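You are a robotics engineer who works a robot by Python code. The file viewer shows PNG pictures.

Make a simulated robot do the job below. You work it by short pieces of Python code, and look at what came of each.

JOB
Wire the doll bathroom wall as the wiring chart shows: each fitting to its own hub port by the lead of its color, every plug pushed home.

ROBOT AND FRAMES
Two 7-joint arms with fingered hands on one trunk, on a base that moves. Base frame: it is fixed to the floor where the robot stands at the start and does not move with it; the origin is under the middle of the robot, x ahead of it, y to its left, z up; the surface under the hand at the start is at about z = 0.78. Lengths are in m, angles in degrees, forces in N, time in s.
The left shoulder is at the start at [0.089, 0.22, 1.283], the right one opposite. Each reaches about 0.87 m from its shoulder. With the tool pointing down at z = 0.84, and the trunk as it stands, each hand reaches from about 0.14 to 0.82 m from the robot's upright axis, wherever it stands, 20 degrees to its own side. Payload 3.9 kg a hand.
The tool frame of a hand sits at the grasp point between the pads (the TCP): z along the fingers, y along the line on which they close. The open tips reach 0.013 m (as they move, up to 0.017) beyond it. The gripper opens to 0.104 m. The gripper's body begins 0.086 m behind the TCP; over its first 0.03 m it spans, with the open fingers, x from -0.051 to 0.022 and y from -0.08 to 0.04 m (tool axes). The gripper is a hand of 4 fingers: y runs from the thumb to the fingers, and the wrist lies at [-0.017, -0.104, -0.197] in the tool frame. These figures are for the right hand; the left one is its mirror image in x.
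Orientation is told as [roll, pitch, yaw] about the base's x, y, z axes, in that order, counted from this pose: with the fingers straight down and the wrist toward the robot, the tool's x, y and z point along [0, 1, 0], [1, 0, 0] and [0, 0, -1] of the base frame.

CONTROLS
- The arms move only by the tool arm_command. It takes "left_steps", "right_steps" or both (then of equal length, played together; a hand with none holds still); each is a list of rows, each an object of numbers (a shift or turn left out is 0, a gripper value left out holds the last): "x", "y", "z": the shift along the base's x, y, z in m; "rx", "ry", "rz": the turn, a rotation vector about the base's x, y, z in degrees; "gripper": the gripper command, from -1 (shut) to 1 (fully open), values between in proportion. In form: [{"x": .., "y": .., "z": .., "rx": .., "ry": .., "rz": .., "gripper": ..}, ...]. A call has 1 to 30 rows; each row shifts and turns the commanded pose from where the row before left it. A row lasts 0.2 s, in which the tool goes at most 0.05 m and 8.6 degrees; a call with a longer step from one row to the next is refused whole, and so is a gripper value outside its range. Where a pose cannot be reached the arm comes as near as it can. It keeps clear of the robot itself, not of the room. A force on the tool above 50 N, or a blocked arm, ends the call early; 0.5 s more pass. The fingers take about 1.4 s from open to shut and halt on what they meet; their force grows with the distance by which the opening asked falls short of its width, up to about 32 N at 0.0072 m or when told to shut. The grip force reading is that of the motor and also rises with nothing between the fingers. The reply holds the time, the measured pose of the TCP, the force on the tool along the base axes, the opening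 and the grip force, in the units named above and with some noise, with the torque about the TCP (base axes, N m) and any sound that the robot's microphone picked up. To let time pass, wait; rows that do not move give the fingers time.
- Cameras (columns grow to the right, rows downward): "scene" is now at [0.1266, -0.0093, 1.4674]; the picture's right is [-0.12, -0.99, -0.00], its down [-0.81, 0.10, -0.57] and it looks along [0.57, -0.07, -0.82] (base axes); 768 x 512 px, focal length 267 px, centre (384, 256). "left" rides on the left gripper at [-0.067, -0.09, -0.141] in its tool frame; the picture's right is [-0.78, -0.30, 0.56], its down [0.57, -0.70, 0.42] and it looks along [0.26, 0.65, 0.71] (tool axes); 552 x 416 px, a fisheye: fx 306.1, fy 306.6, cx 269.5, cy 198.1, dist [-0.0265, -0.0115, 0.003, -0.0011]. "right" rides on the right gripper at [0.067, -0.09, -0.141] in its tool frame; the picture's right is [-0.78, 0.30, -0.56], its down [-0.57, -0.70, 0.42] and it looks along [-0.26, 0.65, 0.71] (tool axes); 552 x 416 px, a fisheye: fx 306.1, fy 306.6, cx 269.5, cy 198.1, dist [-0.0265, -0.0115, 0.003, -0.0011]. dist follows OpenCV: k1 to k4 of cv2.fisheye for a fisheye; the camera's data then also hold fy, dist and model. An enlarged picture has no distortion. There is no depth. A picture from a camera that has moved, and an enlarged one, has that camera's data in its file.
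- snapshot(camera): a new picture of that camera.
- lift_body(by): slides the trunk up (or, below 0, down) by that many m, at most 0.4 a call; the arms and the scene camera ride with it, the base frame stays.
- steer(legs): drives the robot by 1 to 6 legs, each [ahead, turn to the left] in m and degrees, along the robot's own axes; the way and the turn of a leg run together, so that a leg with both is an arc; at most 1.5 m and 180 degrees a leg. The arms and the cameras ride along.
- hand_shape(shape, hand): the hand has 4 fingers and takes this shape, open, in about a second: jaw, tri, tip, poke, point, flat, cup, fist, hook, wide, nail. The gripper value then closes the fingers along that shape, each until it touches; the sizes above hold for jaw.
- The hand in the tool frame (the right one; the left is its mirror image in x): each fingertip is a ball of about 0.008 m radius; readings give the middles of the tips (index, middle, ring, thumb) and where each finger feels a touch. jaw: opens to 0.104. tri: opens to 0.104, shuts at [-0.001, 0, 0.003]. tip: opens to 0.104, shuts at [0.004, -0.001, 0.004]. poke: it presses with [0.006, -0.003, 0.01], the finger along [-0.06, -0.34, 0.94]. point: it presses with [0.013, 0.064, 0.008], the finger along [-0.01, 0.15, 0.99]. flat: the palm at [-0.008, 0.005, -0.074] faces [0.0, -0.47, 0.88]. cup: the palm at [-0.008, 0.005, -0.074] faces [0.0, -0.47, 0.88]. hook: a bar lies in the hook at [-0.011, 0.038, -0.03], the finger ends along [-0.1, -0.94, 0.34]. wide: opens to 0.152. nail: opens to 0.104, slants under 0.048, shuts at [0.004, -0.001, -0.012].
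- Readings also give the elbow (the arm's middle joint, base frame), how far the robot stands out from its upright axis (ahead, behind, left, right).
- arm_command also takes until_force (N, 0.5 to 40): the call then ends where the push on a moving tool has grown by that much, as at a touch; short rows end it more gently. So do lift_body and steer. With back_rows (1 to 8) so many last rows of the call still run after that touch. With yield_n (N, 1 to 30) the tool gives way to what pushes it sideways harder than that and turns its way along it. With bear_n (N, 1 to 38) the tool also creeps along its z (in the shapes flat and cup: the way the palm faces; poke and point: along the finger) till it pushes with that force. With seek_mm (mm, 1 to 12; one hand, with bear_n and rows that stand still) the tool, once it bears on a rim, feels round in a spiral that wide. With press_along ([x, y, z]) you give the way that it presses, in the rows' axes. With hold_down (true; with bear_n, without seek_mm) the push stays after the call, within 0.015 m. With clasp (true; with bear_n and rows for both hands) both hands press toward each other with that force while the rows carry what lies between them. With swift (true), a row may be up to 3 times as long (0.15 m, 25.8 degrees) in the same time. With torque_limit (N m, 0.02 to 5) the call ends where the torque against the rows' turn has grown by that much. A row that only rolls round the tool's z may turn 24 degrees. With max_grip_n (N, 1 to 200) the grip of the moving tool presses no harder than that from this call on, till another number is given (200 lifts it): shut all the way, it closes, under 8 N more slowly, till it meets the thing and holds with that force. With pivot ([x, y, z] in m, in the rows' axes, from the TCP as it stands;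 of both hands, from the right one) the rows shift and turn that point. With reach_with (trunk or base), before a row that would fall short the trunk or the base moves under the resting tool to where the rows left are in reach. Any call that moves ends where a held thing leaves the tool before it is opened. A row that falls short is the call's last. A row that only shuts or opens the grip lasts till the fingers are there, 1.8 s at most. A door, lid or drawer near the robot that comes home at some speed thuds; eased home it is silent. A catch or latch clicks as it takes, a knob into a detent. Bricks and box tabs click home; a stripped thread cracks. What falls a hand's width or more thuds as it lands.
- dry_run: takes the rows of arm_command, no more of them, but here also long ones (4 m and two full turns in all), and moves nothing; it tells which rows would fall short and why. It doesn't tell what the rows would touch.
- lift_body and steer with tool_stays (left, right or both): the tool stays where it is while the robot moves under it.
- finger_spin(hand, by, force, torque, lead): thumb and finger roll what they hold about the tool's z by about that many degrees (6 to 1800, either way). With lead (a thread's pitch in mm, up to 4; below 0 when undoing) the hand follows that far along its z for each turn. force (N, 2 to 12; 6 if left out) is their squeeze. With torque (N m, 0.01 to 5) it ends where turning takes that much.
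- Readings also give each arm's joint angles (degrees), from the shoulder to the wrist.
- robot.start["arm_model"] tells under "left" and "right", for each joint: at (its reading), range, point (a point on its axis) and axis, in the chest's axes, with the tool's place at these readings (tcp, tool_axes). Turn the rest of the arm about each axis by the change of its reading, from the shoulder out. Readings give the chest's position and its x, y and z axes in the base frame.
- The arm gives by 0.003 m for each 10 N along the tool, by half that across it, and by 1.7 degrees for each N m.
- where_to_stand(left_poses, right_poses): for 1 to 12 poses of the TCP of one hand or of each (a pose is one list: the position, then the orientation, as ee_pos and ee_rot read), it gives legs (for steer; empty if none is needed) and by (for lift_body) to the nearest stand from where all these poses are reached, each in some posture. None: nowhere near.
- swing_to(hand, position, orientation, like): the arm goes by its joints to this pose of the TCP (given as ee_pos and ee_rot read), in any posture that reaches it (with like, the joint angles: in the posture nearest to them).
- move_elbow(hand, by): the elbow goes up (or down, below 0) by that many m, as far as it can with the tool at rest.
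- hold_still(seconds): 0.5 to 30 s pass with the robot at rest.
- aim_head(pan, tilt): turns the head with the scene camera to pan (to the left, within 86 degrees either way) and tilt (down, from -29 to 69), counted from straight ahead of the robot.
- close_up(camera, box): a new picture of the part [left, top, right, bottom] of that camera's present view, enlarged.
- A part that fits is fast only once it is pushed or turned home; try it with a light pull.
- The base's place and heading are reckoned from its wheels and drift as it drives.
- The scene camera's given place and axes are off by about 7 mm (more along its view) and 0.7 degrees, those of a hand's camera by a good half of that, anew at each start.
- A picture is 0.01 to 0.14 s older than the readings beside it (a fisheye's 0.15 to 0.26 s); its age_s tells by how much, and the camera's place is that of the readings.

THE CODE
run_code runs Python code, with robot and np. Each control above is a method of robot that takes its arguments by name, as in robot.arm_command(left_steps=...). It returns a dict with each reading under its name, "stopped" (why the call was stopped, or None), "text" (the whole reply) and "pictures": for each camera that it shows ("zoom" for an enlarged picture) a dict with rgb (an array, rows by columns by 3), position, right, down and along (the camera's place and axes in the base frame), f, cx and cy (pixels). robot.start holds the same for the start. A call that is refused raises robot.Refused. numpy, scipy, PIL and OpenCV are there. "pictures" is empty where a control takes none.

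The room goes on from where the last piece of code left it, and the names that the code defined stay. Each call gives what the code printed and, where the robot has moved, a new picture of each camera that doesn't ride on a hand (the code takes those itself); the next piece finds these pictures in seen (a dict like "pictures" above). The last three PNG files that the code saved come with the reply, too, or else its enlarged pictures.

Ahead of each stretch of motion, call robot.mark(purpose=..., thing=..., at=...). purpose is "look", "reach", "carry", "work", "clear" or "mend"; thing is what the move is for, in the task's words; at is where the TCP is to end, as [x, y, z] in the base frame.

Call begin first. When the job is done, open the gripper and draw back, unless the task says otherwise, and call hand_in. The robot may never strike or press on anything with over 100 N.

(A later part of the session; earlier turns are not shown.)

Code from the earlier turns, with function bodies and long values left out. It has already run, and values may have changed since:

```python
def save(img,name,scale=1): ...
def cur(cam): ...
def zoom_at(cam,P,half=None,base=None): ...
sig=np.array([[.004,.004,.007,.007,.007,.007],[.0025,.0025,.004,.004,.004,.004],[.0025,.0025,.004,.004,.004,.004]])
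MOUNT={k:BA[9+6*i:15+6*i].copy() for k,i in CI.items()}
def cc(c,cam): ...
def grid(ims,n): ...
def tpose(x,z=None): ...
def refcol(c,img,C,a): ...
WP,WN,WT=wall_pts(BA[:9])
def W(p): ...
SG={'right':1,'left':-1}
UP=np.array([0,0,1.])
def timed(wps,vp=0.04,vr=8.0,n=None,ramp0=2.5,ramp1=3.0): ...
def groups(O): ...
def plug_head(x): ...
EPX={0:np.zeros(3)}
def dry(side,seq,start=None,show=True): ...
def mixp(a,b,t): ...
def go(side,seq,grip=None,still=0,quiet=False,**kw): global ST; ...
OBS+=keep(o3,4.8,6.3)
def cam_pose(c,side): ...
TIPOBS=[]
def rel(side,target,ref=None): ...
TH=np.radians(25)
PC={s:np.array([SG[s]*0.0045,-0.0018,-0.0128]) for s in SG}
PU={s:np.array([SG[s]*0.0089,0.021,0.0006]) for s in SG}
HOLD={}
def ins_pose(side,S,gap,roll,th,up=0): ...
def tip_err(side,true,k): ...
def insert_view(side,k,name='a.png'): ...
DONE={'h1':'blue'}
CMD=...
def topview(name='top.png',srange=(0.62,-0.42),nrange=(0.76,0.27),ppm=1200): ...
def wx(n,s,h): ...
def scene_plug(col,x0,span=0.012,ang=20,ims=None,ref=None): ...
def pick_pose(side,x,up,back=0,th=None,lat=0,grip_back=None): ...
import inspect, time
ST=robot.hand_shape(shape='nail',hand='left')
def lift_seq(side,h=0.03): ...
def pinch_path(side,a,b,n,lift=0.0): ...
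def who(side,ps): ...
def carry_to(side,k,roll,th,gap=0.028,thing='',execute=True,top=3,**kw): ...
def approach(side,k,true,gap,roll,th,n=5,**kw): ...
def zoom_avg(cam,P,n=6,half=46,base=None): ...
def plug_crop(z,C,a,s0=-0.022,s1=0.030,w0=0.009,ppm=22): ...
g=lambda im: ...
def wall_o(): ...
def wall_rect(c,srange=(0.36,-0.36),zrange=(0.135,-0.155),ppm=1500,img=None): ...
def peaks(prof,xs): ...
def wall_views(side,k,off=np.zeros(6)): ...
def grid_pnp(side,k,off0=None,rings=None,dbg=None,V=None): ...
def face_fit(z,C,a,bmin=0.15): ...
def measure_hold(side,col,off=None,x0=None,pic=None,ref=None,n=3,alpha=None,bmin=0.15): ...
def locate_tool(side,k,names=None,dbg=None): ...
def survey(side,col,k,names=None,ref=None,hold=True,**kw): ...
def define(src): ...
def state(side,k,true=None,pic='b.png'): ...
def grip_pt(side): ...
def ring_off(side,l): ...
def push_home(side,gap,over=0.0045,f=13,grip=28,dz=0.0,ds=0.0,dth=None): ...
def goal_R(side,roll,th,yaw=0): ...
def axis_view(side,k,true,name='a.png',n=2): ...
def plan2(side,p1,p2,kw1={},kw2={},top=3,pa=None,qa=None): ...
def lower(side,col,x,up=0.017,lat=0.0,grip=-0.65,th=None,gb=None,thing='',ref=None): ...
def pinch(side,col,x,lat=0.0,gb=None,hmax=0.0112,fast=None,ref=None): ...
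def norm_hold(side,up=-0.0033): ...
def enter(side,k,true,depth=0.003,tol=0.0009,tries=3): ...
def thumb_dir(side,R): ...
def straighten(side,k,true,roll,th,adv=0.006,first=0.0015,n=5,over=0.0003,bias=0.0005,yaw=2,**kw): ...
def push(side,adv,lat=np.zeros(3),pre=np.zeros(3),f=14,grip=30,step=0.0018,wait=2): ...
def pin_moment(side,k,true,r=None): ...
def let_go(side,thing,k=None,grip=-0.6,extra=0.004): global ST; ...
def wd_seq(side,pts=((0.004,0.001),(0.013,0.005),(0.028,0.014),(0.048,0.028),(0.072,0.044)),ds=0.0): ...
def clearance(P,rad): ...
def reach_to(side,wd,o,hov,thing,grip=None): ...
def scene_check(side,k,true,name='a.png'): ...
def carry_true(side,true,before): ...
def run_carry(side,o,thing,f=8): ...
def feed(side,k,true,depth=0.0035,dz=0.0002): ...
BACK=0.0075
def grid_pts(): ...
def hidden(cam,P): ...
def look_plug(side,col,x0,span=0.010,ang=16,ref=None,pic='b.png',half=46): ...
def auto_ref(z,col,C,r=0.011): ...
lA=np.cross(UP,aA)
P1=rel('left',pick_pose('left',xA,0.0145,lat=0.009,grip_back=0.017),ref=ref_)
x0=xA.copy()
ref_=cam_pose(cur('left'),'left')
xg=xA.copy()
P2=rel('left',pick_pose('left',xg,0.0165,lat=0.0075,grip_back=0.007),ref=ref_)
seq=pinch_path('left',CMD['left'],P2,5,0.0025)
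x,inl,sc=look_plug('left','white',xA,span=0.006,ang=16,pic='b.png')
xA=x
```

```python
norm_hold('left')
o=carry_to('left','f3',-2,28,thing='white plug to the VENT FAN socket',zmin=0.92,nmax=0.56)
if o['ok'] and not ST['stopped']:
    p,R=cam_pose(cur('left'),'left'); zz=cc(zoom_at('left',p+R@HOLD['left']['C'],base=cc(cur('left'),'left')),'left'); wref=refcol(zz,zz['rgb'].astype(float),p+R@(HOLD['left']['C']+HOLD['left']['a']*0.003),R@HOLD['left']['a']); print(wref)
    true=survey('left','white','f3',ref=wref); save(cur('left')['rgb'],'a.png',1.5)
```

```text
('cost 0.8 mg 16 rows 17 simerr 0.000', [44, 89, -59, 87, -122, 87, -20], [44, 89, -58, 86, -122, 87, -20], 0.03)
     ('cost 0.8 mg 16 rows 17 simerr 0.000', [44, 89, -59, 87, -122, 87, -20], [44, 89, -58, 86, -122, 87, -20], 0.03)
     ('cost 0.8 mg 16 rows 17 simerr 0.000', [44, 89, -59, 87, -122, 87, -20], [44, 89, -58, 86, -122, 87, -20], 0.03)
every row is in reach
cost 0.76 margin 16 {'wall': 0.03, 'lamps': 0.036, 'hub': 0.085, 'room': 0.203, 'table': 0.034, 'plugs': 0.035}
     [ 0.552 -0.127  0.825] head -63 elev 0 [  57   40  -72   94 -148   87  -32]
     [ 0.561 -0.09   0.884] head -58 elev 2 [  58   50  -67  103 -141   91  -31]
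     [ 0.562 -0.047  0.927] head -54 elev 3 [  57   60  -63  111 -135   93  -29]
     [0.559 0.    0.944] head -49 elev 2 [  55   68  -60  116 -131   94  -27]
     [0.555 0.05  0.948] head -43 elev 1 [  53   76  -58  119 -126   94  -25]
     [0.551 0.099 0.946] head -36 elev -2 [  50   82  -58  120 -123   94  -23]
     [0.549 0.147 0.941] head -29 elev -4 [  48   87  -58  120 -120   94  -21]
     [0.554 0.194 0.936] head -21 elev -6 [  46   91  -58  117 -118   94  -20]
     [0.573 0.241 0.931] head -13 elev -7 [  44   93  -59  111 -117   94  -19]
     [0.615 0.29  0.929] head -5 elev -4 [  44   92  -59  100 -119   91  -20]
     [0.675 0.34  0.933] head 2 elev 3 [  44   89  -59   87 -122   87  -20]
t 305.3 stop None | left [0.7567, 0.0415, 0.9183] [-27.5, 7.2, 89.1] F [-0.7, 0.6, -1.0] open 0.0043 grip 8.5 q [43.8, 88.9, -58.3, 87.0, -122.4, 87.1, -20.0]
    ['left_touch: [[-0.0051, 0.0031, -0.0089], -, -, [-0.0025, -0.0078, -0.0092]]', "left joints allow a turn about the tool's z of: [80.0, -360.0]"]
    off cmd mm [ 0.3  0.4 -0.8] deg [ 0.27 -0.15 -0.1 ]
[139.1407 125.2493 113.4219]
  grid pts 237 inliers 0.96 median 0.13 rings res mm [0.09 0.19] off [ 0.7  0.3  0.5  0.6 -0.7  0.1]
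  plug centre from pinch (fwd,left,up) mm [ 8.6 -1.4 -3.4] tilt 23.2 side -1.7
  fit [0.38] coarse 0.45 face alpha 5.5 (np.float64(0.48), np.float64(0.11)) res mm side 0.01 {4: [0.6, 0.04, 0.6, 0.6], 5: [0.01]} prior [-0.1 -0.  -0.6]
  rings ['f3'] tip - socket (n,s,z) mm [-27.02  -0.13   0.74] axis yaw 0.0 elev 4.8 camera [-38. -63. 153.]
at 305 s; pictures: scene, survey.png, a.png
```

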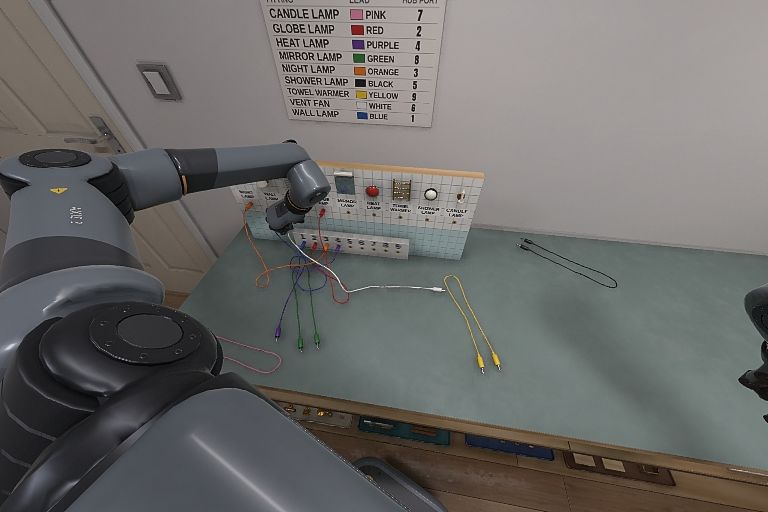

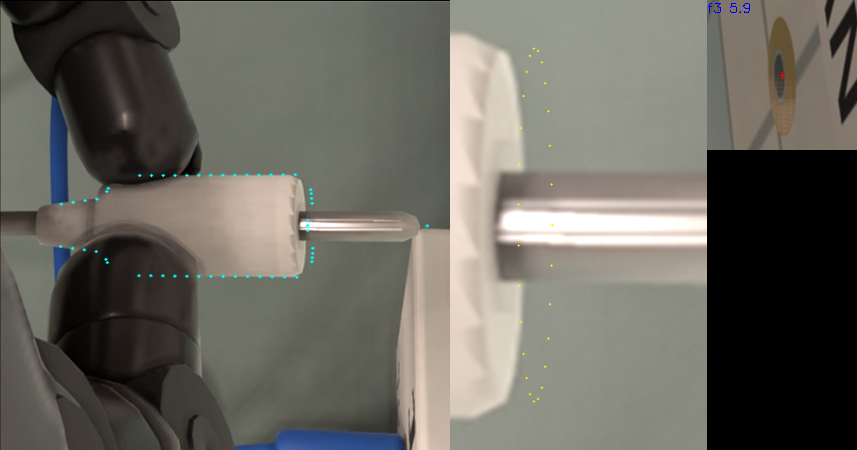

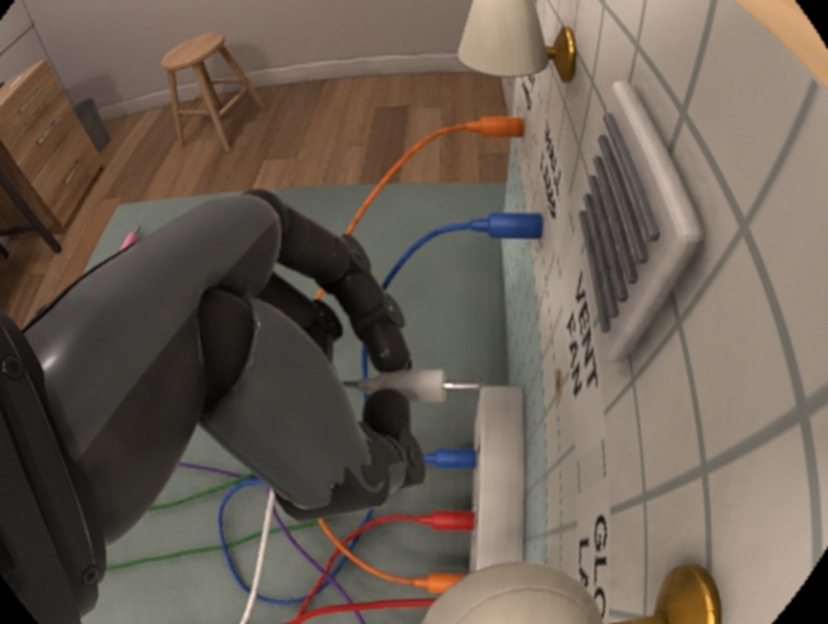

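```python
src=inspect.getsource(face_fit).replace("s0=0.008","s0=0.007").replace("s0,0.016,w0","s0,0.017,w0").replace("np.arange(10.6,13.6,0.025)","np.arange(9.4,14.6,0.025)").replace("(257,450)","(321,450)").replace("def face_fit(z,C,a,bmin=0.15)","def face_fit(z,C,a,bmin=0.15,g0=0.012)").replace("g=g/(g+0.012)","g=g/(g+g0)")
define(src)
src=inspect.getsource(measure_hold).replace("uvf=proj(z,Pf)[0]; x1=x.copy()","uvf=proj(z,Pf)[0]; x[:3]=Pf-fpose(x)[1]*0.012; x1=x.copy()").replace("bmin=bmin)","bmin=bmin,g0=0.004 if col=='white' else 0.012)")
define(src)
true=survey('left','white','f3',ref=wref,bmin=0.3)
```

```text
grid pts 236 inliers 0.95 median 0.13 rings res mm [0.09 0.18] off [ 0.7  0.3  0.5  0.6 -0.7  0.1]
  plug centre from pinch (fwd,left,up) mm [ 8.4 -1.4 -3.4] tilt 24.0 side -1.3
  fit [0.42] coarse 0.44 face alpha 4.7 (np.float64(0.66), np.float64(0.26)) res mm side 0.01 {4: [0.6, 0.18, 0.6, 0.6], 5: [0.51]} prior [-0.1 -0.  -0.6]
  rings ['f3'] tip - socket (n,s,z) mm [-27.23   0.1    0.23] axis yaw 0.4 elev 4.0 camera [-38. -63. 153.]
at 305 s; pictures: survey.png
```

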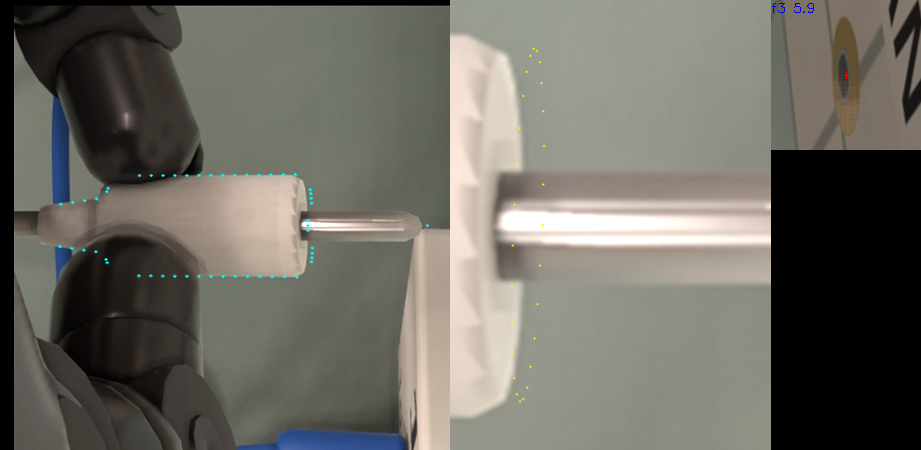

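```python
src=inspect.getsource(measure_hold).replace("ps,[g,g[2:-2],np.radians(np.arange(-12,13,3))],ref)","ps,[g if col not in('white','black') else [0],g[2:-2],np.radians(np.arange(-12,13,3))],ref)").replace("(x[:3]-C0)@vv/0.0002])","(x[:3]-C0)@vv/0.0002,np.ones(9)*(x[:3]-C1)@a0/(0.0005 if col in('white','black') else 1) if False else np.ones(9)*((x[:3]-C1)@a0)/(0.0005 if col in('white','black') else 1)])")
src=src.replace("np.ones(9)*(x[:3]-C1)@a0/(0.0005 if col in('white','black') else 1) if False else ","")
define(src)
HOLD['left']['C']=HOLD['left']['C']-HOLD['left']['a']*0.001
true=survey('left','white','f3',ref=wref,bmin=0.3)
```

```text
grid pts 239 inliers 0.95 median 0.13 rings res mm [0.1  0.17] off [ 0.7  0.3  0.5  0.6 -0.7  0.1]
  plug centre from pinch (fwd,left,up) mm [ 7.6 -1.4 -3.5] tilt 21.8 side -2.2
  fit [0.4] coarse 0.39 face alpha 7.3 (np.float64(0.7), np.float64(0.93)) res mm side 0.02 {4: [0.6, -0.4, 0.6, 0.6], 5: [-0.18]} prior [-0.1  0.2 -0.7]
  rings ['f3'] tip - socket (n,s,z) mm [-28.06  -0.44   1.39] axis yaw -0.5 elev 6.1 camera [-38. -63. 153.]
at 305 s; pictures: survey.png
```

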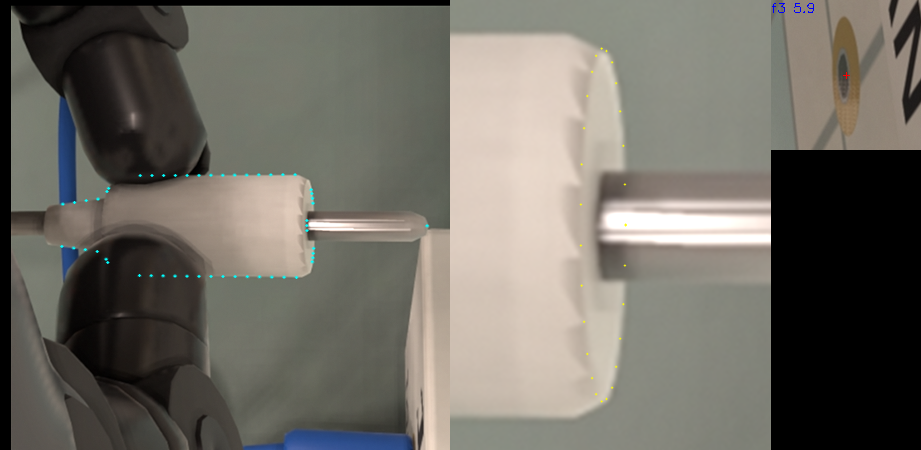

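```python
robot.mark(purpose='carry',thing='white plug to the VENT FAN socket',at=[float(v) for v in ins_pose('left',WP['f3'],0.004,-2,28)[0]])
r=approach('left','f3',true,0.004,-2,28,n=6,until_force=2.5)
true=survey('left','white','f3',ref=wref,bmin=0.3); print(who('left',true)); z=insert_view('left','f3','b.png')
```

```text
t 306.9 stop None | left [0.7784, 0.0307, 0.9164] [-27.3, 7.7, 89.7] F [-0.2, 0.4, 0.2] open 0.0043 grip 8.5 q [45.8, 84.7, -58.1, 80.0, -123.5, 87.2, -23.0]
    ['left_touch: [[-0.0053, 0.003, -0.0089], -, -, [-0.0034, -0.0078, -0.0088]]', "left joints allow a turn about the tool's z of: [80.0, -360.0]"]
    off cmd mm [-0.1 -0.9 -1.3] deg [ 0.05 -0.05  0.2 ]
  grid pts 59 inliers 0.88 median 0.20 rings res mm [] off [-0.4 -0.1  0.1 -0.4 -0.3 -0.2]
  plug centre from pinch (fwd,left,up) mm [ 7.5 -1.4 -3.6] tilt 20.2 side -2.9
  fit [0.31] coarse 0.44 face alpha 9.2 (np.float64(0.65), np.float64(0.87)) res mm side 0.02 {4: [0.6, -0.4, 0.6, 0.6], 5: [-0.23]} prior [-0.2  0.2 -1. ]
  rings [] tip - socket (n,s,z) mm [-3.22 -0.93  0.6 ] axis yaw -0.7 elev 7.8 camera [-13. -62. 152.]
[(13, 9, 'wall'), (13, 10, 'lamps'), (15, 8, 'lamps')]
at 307 s; pictures: scene, survey.png, b.png
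```

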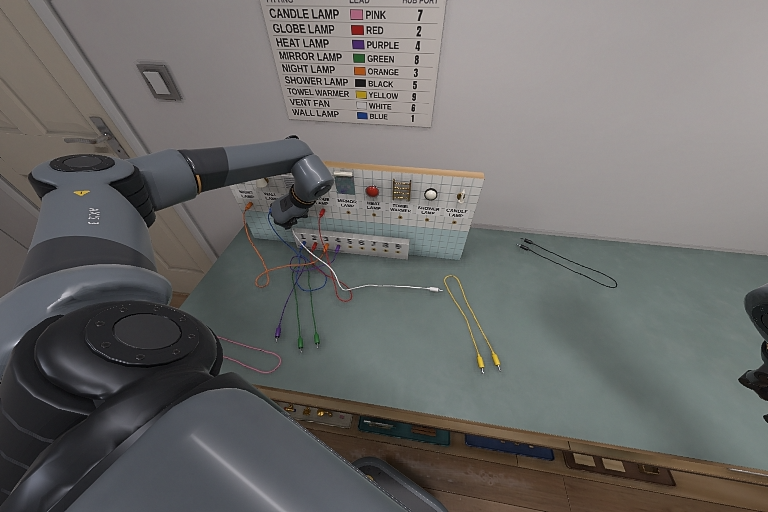

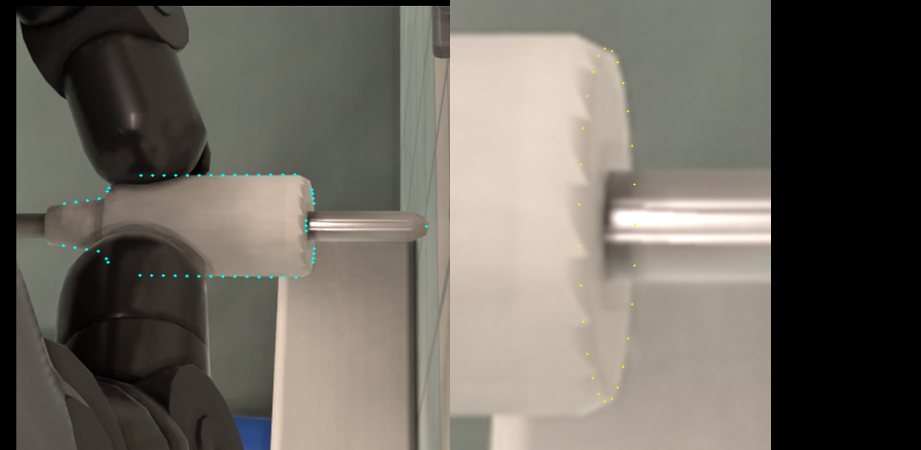

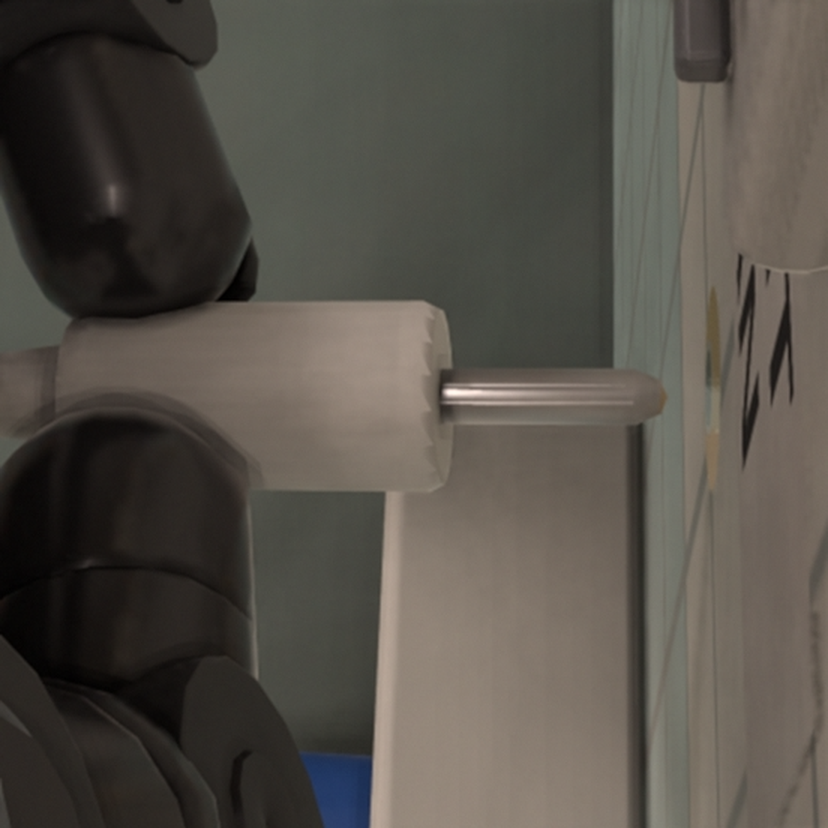

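```python
im,z,x=measure_hold('left','white',ref=wref,alpha=7.3,bmin=0.3); print(tip_err('left',true,'f3')*1000)
robot.mark(purpose='work',thing='push the white plug into the VENT FAN socket',at=[float(v) for v in CMD['left'][0]+WN*0.018])
r=feed('left','f3',true,dz=0); true=state('left','f3',pic=None); axis_view('left','f3',true)
```

```text
plug centre from pinch (fwd,left,up) mm [ 7.5 -1.4 -3.5] tilt 21.9 side -2.2
  fit [0.31] coarse 0.45 face alpha 7.3 (np.float64(0.65), np.float64(0.87)) res mm side 0.02 {4: [0.6, -0.35, 0.6, 0.6], 5: [-0.22]} prior [-0.1  0.2 -0.7]
[-3.1629 -0.5656 -0.242 ]
t 308.7 stop None | left [0.7848, 0.0289, 0.9159] [-27.4, 7.6, 89.7] F [-1.5, 0.5, 0.2] open 0.0043 grip 7.9 q [46.3, 83.7, -58.1, 78.2, -123.9, 87.0, -24.0]
    ['left_touch: [[-0.005, 0.0029, -0.0099], -, -, [-0.0018, -0.0074, -0.0091]]', "left joints allow a turn about the tool's z of: [80.0, -360.0]"]
    off cmd mm [ 0.  -0.6 -2. ] deg [ 0.15 -0.15  0.21]
  grid pts 16 inliers 0.62 median 0.58 rings res mm [] off [  8.1   1.7   2.9   3.1 -65.1   6.1]
  (locator not trusted)
  free-hold tip [ 2.72  0.51 -0.62] grip point [-30.47   0.47  -4.2 ] F(n,s,z) [-1.6 -0.1  0.2] [(8, 10, 'lamps'), (11, 9, 'wall'), (12, 8, 'lamps')]
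  index, thumb [array([-31.3,  11.1,  -1.4]), array([-31.5, -10.8,  -1.6])]
at 309 s; pictures: scene, a.png
```

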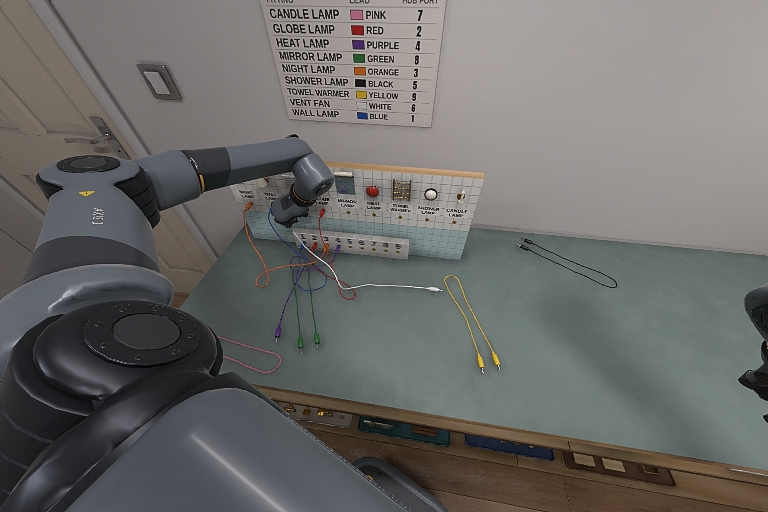

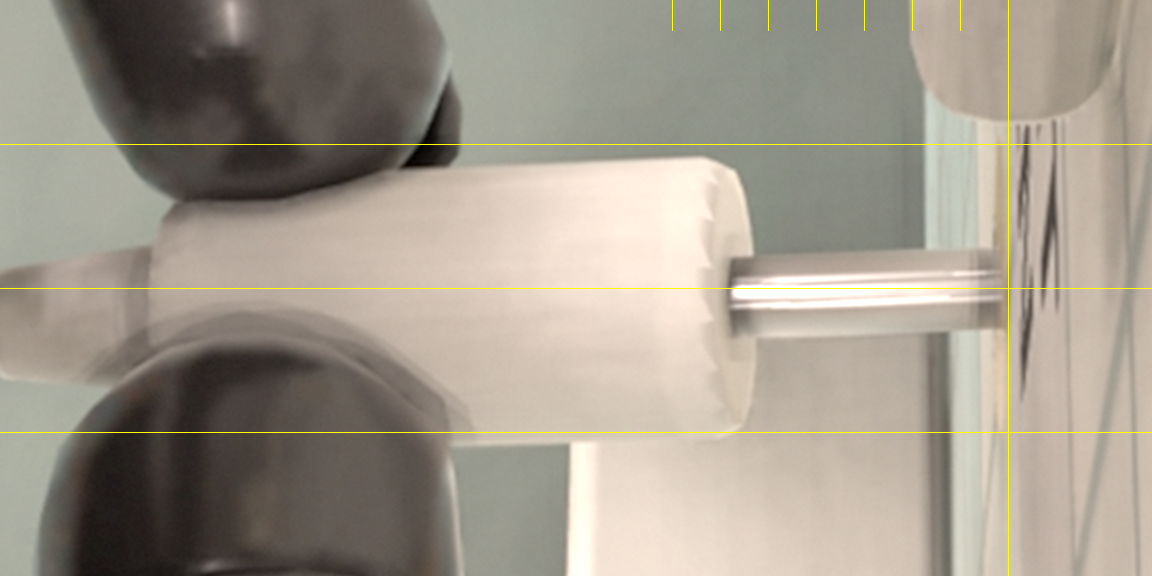

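```python
r=straighten('left','f3',true,-2,34.5,adv=0.0022,first=0.0005,n=4,over=0.0002,bias=0.0002,yaw=0,until_force=6.5)
td=thumb_dir('left',true[1])
if not r['stopped']: r=push('left',0.009,lat=td*0.0018+UP*0.0002,pre=td*0.0004,grip=21,f=11); print(r['left_fingertips'])
true=state('left','f3',pic=None); axis_view('left','f3',true); m=pin_moment('left','f3',true)
```

```text
t 310.1 stop None | left [0.7875, 0.0275, 0.9211] [-33.3, 9.8, 88.3] F [-2.8, 0.4, -1.4] open 0.0043 grip 7.9 q [44.7, 85.9, -57.9, 82.9, -126.8, 83.5, -17.6]
    ['left_touch: [[-0.0044, 0.0033, -0.0093], -, -, [-0.0016, -0.0081, -0.008]]', "left joints allow a turn about the tool's z of: [60.0, -360.0]"]
    off cmd mm [-0.1 -0.1 -1.5] deg [-0.12  0.18  0.18]
t 311.9 stop None | left [0.7921, 0.0234, 0.922] [-33.4, 9.6, 88.5] F [-5.1, 3.8, -0.8] open 0.0022 grip 20.9 q [45.5, 84.6, -57.9, 81.0, -127.3, 83.8, -18.6]
    ['left_touch: [[-0.0051, 0.0032, -0.0072], -, -, [-0.0003, -0.0078, -0.0077]]', "left joints allow a turn about the tool's z of: [60.0, -360.0]"]
    off cmd mm [-2.9  1.4 -0.7] deg [0.07 0.08 0.39]
  torque [0.01, -0.02, 0.01]
[[-0.0083, 0.0066, -0.0101], [0.0111, -0.0024, -0.0572], [0.0307, -0.0038, -0.065], [0.0021, -0.0119, -0.0132]]
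  grid pts 64 inliers 0.88 median 0.18 rings res mm [] off [-0.4  0.4  0.5 -0.7  0.9  0.5]
  free-hold tip [10.22 -1.57  7.86] grip point [-22.39  -1.28   0.73] F(n,s,z) [-6.2  1.4 -0.8] [(9, 3, 'wall'), (11, 8, 'lamps'), (12, 10, 'lamps')]
  index, thumb [array([-21.9,   9.1,   2.6]), array([-24.5, -12.2,   2.6])]
  F [-6.2  1.4 -0.8] moment on pin (n,s,z) [ 0.03   0.023 -0.021] -> shift ds 0.8 dz 0.6 mm
at 312 s; pictures: scene, a.png
```

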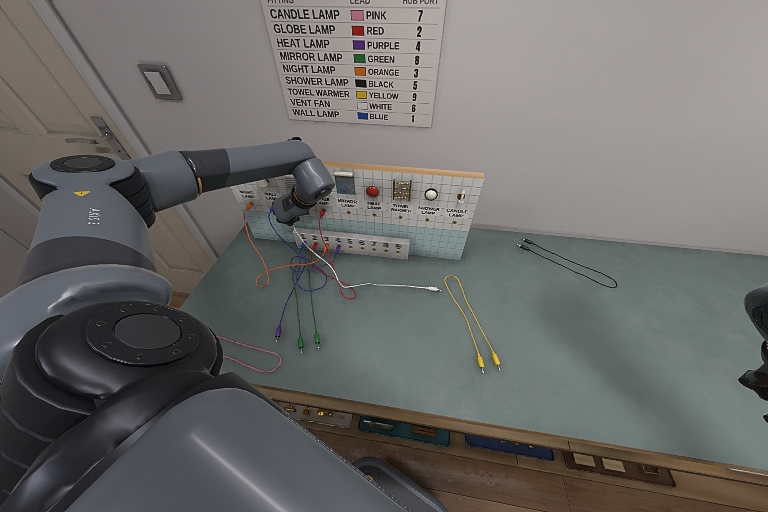

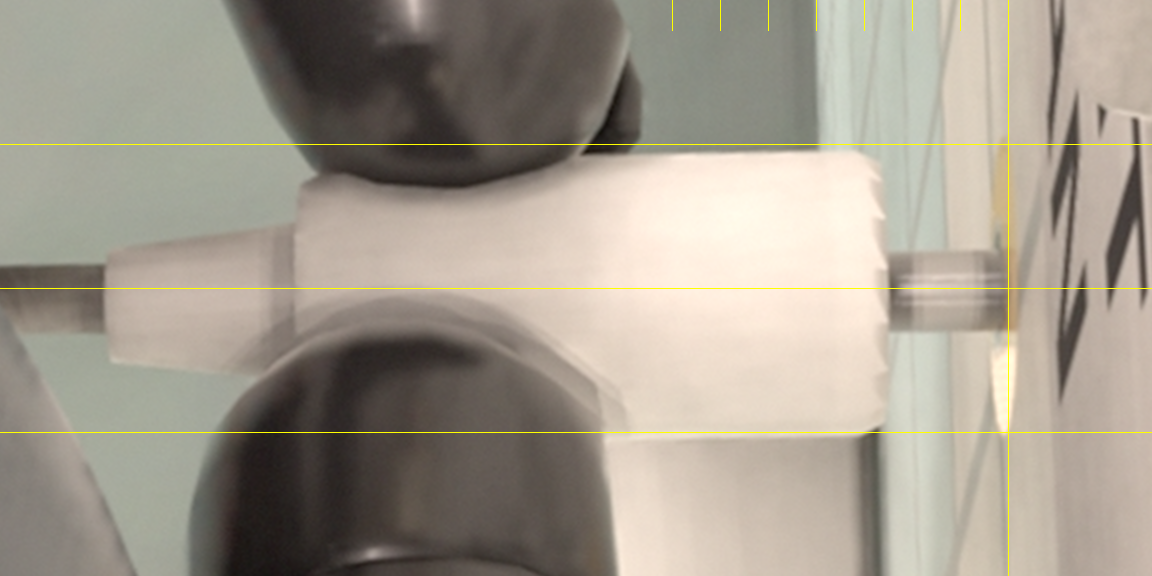

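```python
r=push('left',0.0102,lat=td*0.0014,grip=21,f=11,wait=0); print(r['left_fingertips'])
true=state('left','f3',pic=None); axis_view('left','f3',true); m=pin_moment('left','f3',true)
```

```text
t 313.4 stop None | left [0.7994, 0.0205, 0.9205] [-33.5, 9.5, 88.6] F [-11.7, 8.2, -1.0] open 0.0023 grip 20.9 q [46.3, 83.1, -58.0, 78.8, -127.8, 84.0, -19.5]
    ['left_touch: [[-0.0051, 0.0042, -0.0081], -, -, [-0.0006, -0.0054, -0.0092]]', "left joints allow a turn about the tool's z of: [60.0, -360.0]", 'heard: snap']
    off cmd mm [-4.4  3.9 -2.2] deg [ 0.17 -0.02  0.51]
  torque [-0.02, -0.09, 0.06]
[[-0.0082, 0.0077, -0.0119], [0.0111, -0.0024, -0.0572], [0.0307, -0.0038, -0.065], [0.0036, -0.0107, -0.0139]]
  grid pts 21 inliers 0.81 median 0.07 rings res mm [] off [  9.2   3.   -1.2  -5.4 -61.1   0.8]
  (locator not trusted)
  free-hold tip [17.97 -2.57  7.06] grip point [-14.65  -2.34  -0.05] F(n,s,z) [-14.    2.8  -1. ] [(1, 3, 'wall'), (4, 10, 'lamps'), (5, 8, 'lamps')]
  index, thumb [array([-15.7,   8.8,   3.1]), array([-18.7, -12.8,   1.4])]
  F [-14.    2.8  -1. ] moment on pin (n,s,z) [0.046 0.032 0.007] -> shift ds -0.3 dz 0.9 mm
at 313 s; pictures: scene, a.png
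```

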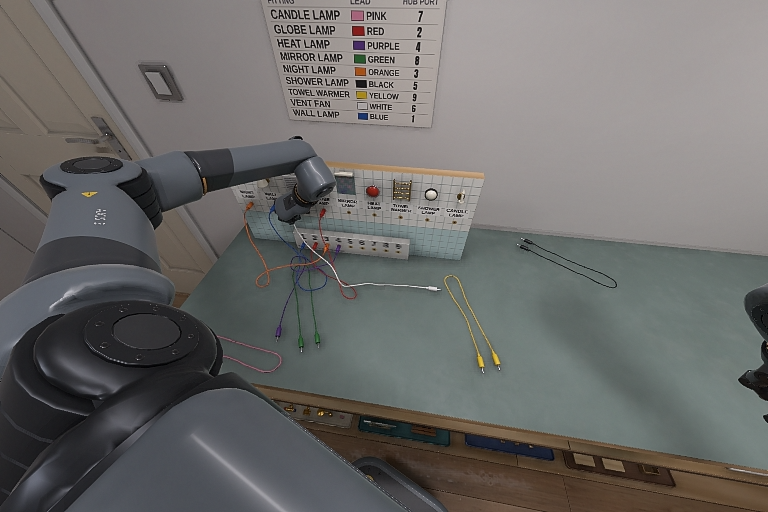

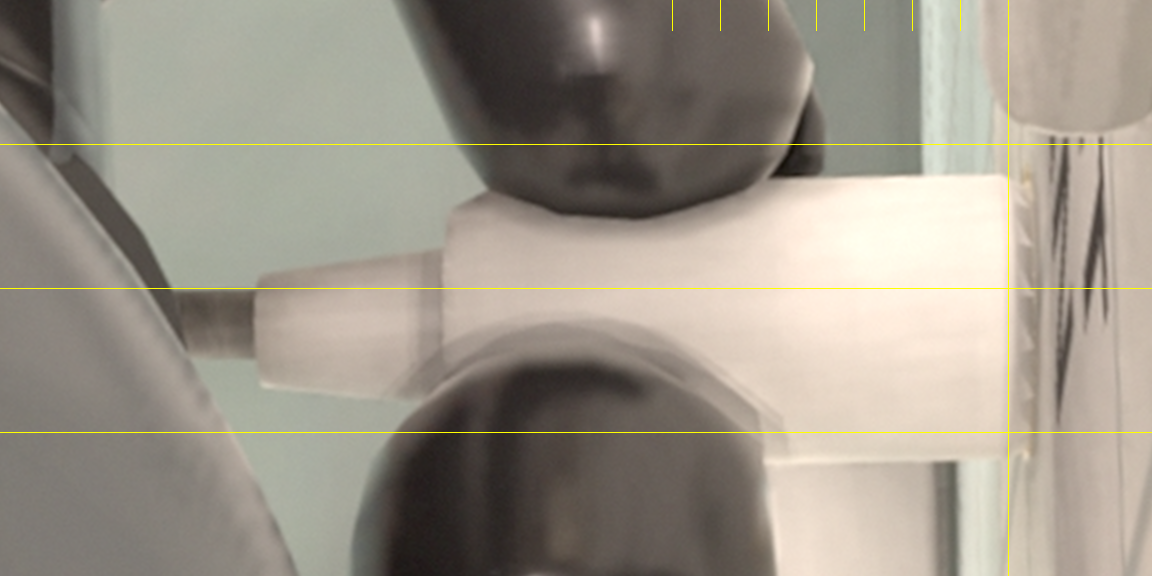

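```python
import inspect
DONE['f3']='white'; let_go('left','white plug in the VENT FAN socket')
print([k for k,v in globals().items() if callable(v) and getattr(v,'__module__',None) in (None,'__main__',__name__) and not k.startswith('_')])
```

```text
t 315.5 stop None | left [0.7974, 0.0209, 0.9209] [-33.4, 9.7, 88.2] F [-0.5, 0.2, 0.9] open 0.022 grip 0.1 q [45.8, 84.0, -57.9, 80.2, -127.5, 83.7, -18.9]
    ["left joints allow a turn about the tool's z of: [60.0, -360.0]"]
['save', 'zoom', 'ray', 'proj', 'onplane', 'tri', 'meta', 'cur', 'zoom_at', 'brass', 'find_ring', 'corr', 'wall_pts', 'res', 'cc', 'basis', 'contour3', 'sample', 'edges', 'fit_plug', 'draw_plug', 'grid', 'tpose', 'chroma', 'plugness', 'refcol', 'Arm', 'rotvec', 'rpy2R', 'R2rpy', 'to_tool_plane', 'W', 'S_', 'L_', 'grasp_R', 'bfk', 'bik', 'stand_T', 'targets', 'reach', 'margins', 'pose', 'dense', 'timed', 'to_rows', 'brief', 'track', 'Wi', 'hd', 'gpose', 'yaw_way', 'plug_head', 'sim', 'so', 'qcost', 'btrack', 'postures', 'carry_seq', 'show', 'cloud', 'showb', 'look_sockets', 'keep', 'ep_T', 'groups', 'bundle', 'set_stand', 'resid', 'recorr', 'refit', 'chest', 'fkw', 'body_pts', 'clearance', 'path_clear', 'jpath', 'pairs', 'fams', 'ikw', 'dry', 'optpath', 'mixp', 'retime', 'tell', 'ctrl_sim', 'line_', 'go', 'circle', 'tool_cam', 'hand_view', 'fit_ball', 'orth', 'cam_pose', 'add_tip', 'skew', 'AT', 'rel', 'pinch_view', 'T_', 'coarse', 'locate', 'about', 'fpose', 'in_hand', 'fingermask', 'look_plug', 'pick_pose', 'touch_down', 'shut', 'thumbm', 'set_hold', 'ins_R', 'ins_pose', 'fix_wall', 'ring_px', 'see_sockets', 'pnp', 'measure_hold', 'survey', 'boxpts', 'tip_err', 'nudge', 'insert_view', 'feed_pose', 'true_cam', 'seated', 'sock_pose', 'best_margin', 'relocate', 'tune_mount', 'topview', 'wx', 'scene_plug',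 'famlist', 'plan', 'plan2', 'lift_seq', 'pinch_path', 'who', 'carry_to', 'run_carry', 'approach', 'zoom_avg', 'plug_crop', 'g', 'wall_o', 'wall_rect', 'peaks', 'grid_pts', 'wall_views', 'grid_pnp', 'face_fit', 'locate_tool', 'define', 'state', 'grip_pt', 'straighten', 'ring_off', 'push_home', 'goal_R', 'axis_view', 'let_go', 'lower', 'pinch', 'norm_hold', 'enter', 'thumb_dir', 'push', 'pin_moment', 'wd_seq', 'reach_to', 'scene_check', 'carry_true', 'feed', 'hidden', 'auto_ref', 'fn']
at 315 s; pictures: scene, b.png
```

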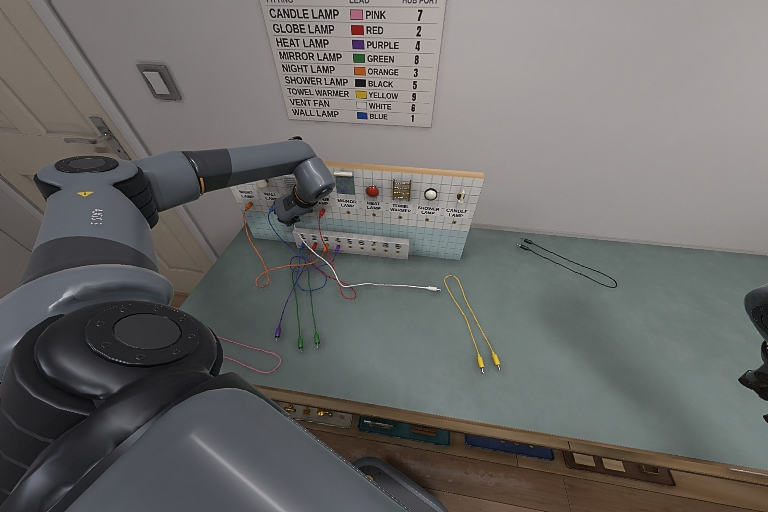

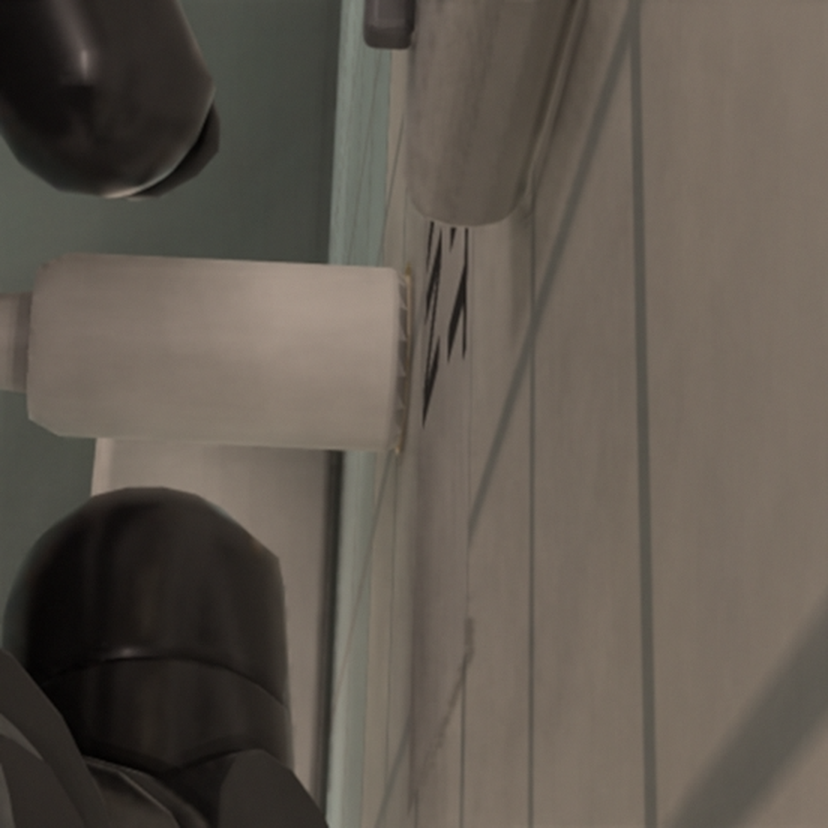

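```python
print(MOUNT, PC, PU, SG, np.degrees(TH), BACK); print(len(TIPOBS), [t[0] for t in TIPOBS])
```

```text
    L=[l for l in see_sockets(side,[n for n in names if n not in DONE],crops=crops) if 5.3<l[3]<6.6 and ring_off(side,l)<0.003]; off,cov=grid_pnp(side,k,rings=L,dbg=dbg)
    if np.linalg.norm(off[:3])>0.004: print('  (locator not trusted)'); off=np.zeros(6)
    b=cur(side); c0=cc(b,side); c1=corr(b,MOUNT[side]+off); p,R=cam_pose(b,side)
    D=np.stack([c1[n] for n in('right','down','along')],1)@np.stack([c0[n] for n in('right','down','along')],1).T
    return (c1['position']+D@(p-c0['position']),D@R),c1,[l[0] for l in L],crops

    s=least_squares(f,x,x_scale=1e-3); x=s.x; cov=np.linalg.inv(s.jac.T@s.jac+np.diag(1/np.array([.001,.001,.001,.002,.002,.002])**2))
    vis=~hidden(corr(V[0],MOUNT[side]+x)['position'],P)
    for it in range(6):
        obs=[]
        for z in V:
            c=corr(z,MOUNT[side]+x); uv=proj(c,P); H=z['g'].shape[0]; dep=(P-c['position'])@c['along']
            m=vis&(dep>0.02)&(uv>12).all(1)&(uv<H-12).all(1)&(np.linalg.norm(P-c['position'],axis=1)<0.27)
            if not m.any(): continue
            Q=P[m];uv=uv[m]; t=proj(c,Q+Dl[m]*0.002)-uv; tn=t/np.linalg.norm(t,axis=1)[:,None]; n=np.stack([-tn[:,1],tn[:,0]],1)
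            spc=np.abs(((proj(c,Q+Dn[m]*0.001)-uv)*n).sum(1))*24.5
            J=np.stack([((proj(corr(z,MOUNT[side]+x+np.eye(6)[j]*1e-5),Q)-uv)*n).sum(1)/1e-5 for j in range(6)],1); sp=np.sqrt(np.einsum('ij,jk,ik->i',J,cov,J))*2
            keep_=[]
            for i in np.nonzero((spc>14)&(1.3*sp<0.42*spc))[0]:
                wd=max(1.0,spc[i]*0.03); Rg=min(0.42*spc[i],2.5*sp[i]+2+wd); ts=np.arange(-Rg-4*wd,Rg+4*wd,max(0.4,wd/4)); st=ts[1]-ts[0]
                pts=uv[i]+ts[:,None,None]*n[i]+np.linspace(-1,1,7)[None,:,None]*t[i]; 
                if pts.min()<1 or pts.max()>H-1: continue
                pr=ndi.map_coordinates(z['g'],[pts[...,1]-.5,pts[...,0]-.5],order=1).mean(1); pr=ndi.gaussian_filter1d(pr,0.6*wd/st); e=int(round(2.5*wd/st))
                lo=np.minimum(pr[:-2*e],pr[2*e:])-pr[e:-e]; rid=(pr[:-2*e]+pr[2*e:])/2-pr[e:-e]; j=lo.argmax(); j=max(0,j-2)+rid[max(0,j-2):j+3].argmax()
                if j<1 or j>len(rid)-2 or not 0.035<lo[j]<0.6 or abs(pr[j]-pr[j+2*e])>0.8*lo[j]: continue
                o=0.5*(rid[j-1]-rid[j+1])/(rid[j-1]-2*rid[j]+rid[j+1]-1e-9); keep_.append((i,ts[j+e]+np.clip(o,-1,1)*st,0.5+spc[i]*0.006))
            if keep_:
                K=np.array(keep_); I=K[:,0].astype(int); obs.append((z,Q[I],n[I],uv[I]+n[I]*K[:,1:2],K[:,2]))
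        s=least_squares(f,x,x_scale=1e-3,loss='cauchy',f_scale=1.5 if it>1 else 4); x=s.x; cov=np.linalg.inv(s.jac.T@s.jac+np.diag(1/np.array([.001,.001,.001,.002,.002,.002])**2))
    r=s.fun[6+2*len(rings):]; print('  grid pts',len(r),'inliers %.2f'%np.mean(np.abs(r)<1.5),'median %.2f'%np.median(np.abs(r)),'rings res mm',(s.fun[6:6+2*len(rings)]*0.15).round(2),'off',(x*1000).round(1))
    if dbg is not None:
        for z,Q,n,q,sg in obs:
            im=z['rgb'].copy(); e=((proj(corr(z,MOUNT[side]+x),Q)-q)*n).sum(1)/sg
            for a_,e_ in zip(q,e): cv2.circle(im,(int(a_[0]),int(a_[1])),2,(0,255,0) if abs(e_)<1.5 else(255,0,0),-1)
            dbg.append(cv2.resize(im,(368,368)))
    return x,cov

{'scene': array([ 0.004 ,  0.005 ,  0.0048,  0.0045, -0.0031, -0.0007]), 'left': array([ 0.0006, -0.0017,  0.0014, -0.0014,  0.009 ,  0.0018]), 'right': array([-0.0024, -0.0001,  0.0025,  0.0066, -0.0001, -0.0001])} {'right': array([ 0.0045, -0.0018, -0.0128]), 'left': array([-0.0045, -0.0018, -0.0128])} {'right': array([0.0089, 0.021 , 0.0006]), 'left': array([-0.0089,  0.021 ,  0.0006])} {'right': 1, 'left': -1} 25.0 0.0075
9 ['right', 'right', 'right', 'right', 'right', 'right', 'left', 'left', 'left']
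at 315 s; pictures: none, as the robot has not moved
```

```python
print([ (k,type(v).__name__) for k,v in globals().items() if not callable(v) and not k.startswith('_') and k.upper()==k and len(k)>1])
print(ST['text'])
print(len(OBS) if 'OBS' in globals() else None, [(g_[0],g_[1],len(g_[3])) for g_ in groups(OBS)] if 'OBS' in globals() else '')
print(sig, EPX)
```

```text
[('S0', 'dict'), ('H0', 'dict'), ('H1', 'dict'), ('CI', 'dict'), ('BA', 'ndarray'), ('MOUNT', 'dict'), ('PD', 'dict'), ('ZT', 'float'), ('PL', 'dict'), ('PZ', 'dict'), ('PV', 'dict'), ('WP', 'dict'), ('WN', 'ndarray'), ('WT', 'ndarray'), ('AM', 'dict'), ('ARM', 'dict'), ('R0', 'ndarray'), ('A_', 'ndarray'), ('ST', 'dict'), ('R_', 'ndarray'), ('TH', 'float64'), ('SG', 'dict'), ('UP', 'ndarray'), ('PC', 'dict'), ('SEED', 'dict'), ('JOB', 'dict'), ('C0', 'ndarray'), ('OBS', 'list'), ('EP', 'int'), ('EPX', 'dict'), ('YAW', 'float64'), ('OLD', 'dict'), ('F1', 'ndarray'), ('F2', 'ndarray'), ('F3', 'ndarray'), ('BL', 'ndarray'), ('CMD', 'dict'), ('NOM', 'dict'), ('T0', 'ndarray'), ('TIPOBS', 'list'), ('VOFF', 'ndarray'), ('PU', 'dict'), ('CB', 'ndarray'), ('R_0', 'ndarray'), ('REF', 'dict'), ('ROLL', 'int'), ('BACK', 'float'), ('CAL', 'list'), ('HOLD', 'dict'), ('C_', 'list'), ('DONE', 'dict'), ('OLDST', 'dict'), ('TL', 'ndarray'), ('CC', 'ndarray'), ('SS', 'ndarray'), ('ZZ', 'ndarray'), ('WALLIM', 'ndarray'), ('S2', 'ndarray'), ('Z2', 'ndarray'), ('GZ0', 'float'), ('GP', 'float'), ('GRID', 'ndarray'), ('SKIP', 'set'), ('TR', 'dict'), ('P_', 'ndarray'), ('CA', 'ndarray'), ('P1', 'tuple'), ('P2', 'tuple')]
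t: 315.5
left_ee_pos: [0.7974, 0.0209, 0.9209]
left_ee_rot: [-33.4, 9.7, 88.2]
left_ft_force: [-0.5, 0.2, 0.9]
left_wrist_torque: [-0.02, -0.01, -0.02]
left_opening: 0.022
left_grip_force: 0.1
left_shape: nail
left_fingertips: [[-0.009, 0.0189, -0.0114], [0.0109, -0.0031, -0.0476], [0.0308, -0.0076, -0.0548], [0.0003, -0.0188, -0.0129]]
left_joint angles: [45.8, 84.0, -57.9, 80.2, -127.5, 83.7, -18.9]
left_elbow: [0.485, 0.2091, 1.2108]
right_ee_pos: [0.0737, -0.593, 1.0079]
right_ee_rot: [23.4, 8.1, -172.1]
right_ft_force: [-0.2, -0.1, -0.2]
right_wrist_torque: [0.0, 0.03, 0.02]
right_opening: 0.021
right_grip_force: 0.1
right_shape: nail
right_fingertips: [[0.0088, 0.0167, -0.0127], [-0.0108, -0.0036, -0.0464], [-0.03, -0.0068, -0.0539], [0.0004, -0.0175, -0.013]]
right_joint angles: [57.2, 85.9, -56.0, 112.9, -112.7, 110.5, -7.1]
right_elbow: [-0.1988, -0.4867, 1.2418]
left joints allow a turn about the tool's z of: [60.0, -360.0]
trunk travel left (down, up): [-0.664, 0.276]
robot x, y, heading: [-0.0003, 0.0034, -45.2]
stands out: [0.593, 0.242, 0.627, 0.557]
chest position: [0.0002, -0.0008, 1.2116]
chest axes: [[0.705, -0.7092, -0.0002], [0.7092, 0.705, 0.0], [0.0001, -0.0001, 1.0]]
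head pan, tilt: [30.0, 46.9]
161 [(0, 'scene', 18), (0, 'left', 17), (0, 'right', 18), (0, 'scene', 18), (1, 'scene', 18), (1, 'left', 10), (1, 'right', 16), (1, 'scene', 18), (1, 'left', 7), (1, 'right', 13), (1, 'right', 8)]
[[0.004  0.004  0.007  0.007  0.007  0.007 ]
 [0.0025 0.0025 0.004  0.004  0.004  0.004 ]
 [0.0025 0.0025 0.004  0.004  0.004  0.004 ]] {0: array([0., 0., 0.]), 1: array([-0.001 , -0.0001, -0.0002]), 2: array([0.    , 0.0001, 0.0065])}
at 315 s; pictures: none, as the robot has not moved
```

```python
topview('top.png',srange=(0.62,-0.70),nrange=(0.92,0.27),ppm=1000)
ims=[]; FREE={}
for nm,col,x0,ref in [('whiteB','white',wx(0.60,-0.08,-90),'auto'),('purple','purple',wx(0.410,0.307,-165),None),('g1','green',wx(0.389,0.239,-155),None),('g2','green',wx(0.406,0.203,-155),None),('y1','yellow',wx(0.41,-0.195,-172),None),('y2','yellow',wx(0.42,-0.23,-172),None),('k1','black',wx(0.852,-0.390,60),'auto'),('k2','black',wx(0.820,-0.371,60),'auto')]:
    try:
        x=scene_plug(col,x0,ims=ims,ref=ref); FREE[nm]=(col,*W(tpose(x)[0])[:2],plug_head(x))
    except Exception as e: print(nm,e)
save(grid(ims,4),'a.png')
```

```text
white n,s [ 0.6068 -0.077 ] head -88.1 0.54 0.67
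purple n,s [0.4101 0.3049] head -166.3 0.98 0.73
green n,s [0.3914 0.2385] head -154.6 0.98 0.61
green n,s [0.408  0.2023] head -154.3 0.98 0.62
yellow n,s [ 0.4092 -0.1939] head -170.7 1.0 0.92
yellow n,s [ 0.4206 -0.2302] head -165.7 1.0 0.94
black n,s [ 0.8528 -0.3915] head 59.5 0.54 0.69
black n,s [ 0.8201 -0.3723] head 59.6 0.52 0.52
at 315 s; pictures: top.png, a.png
```

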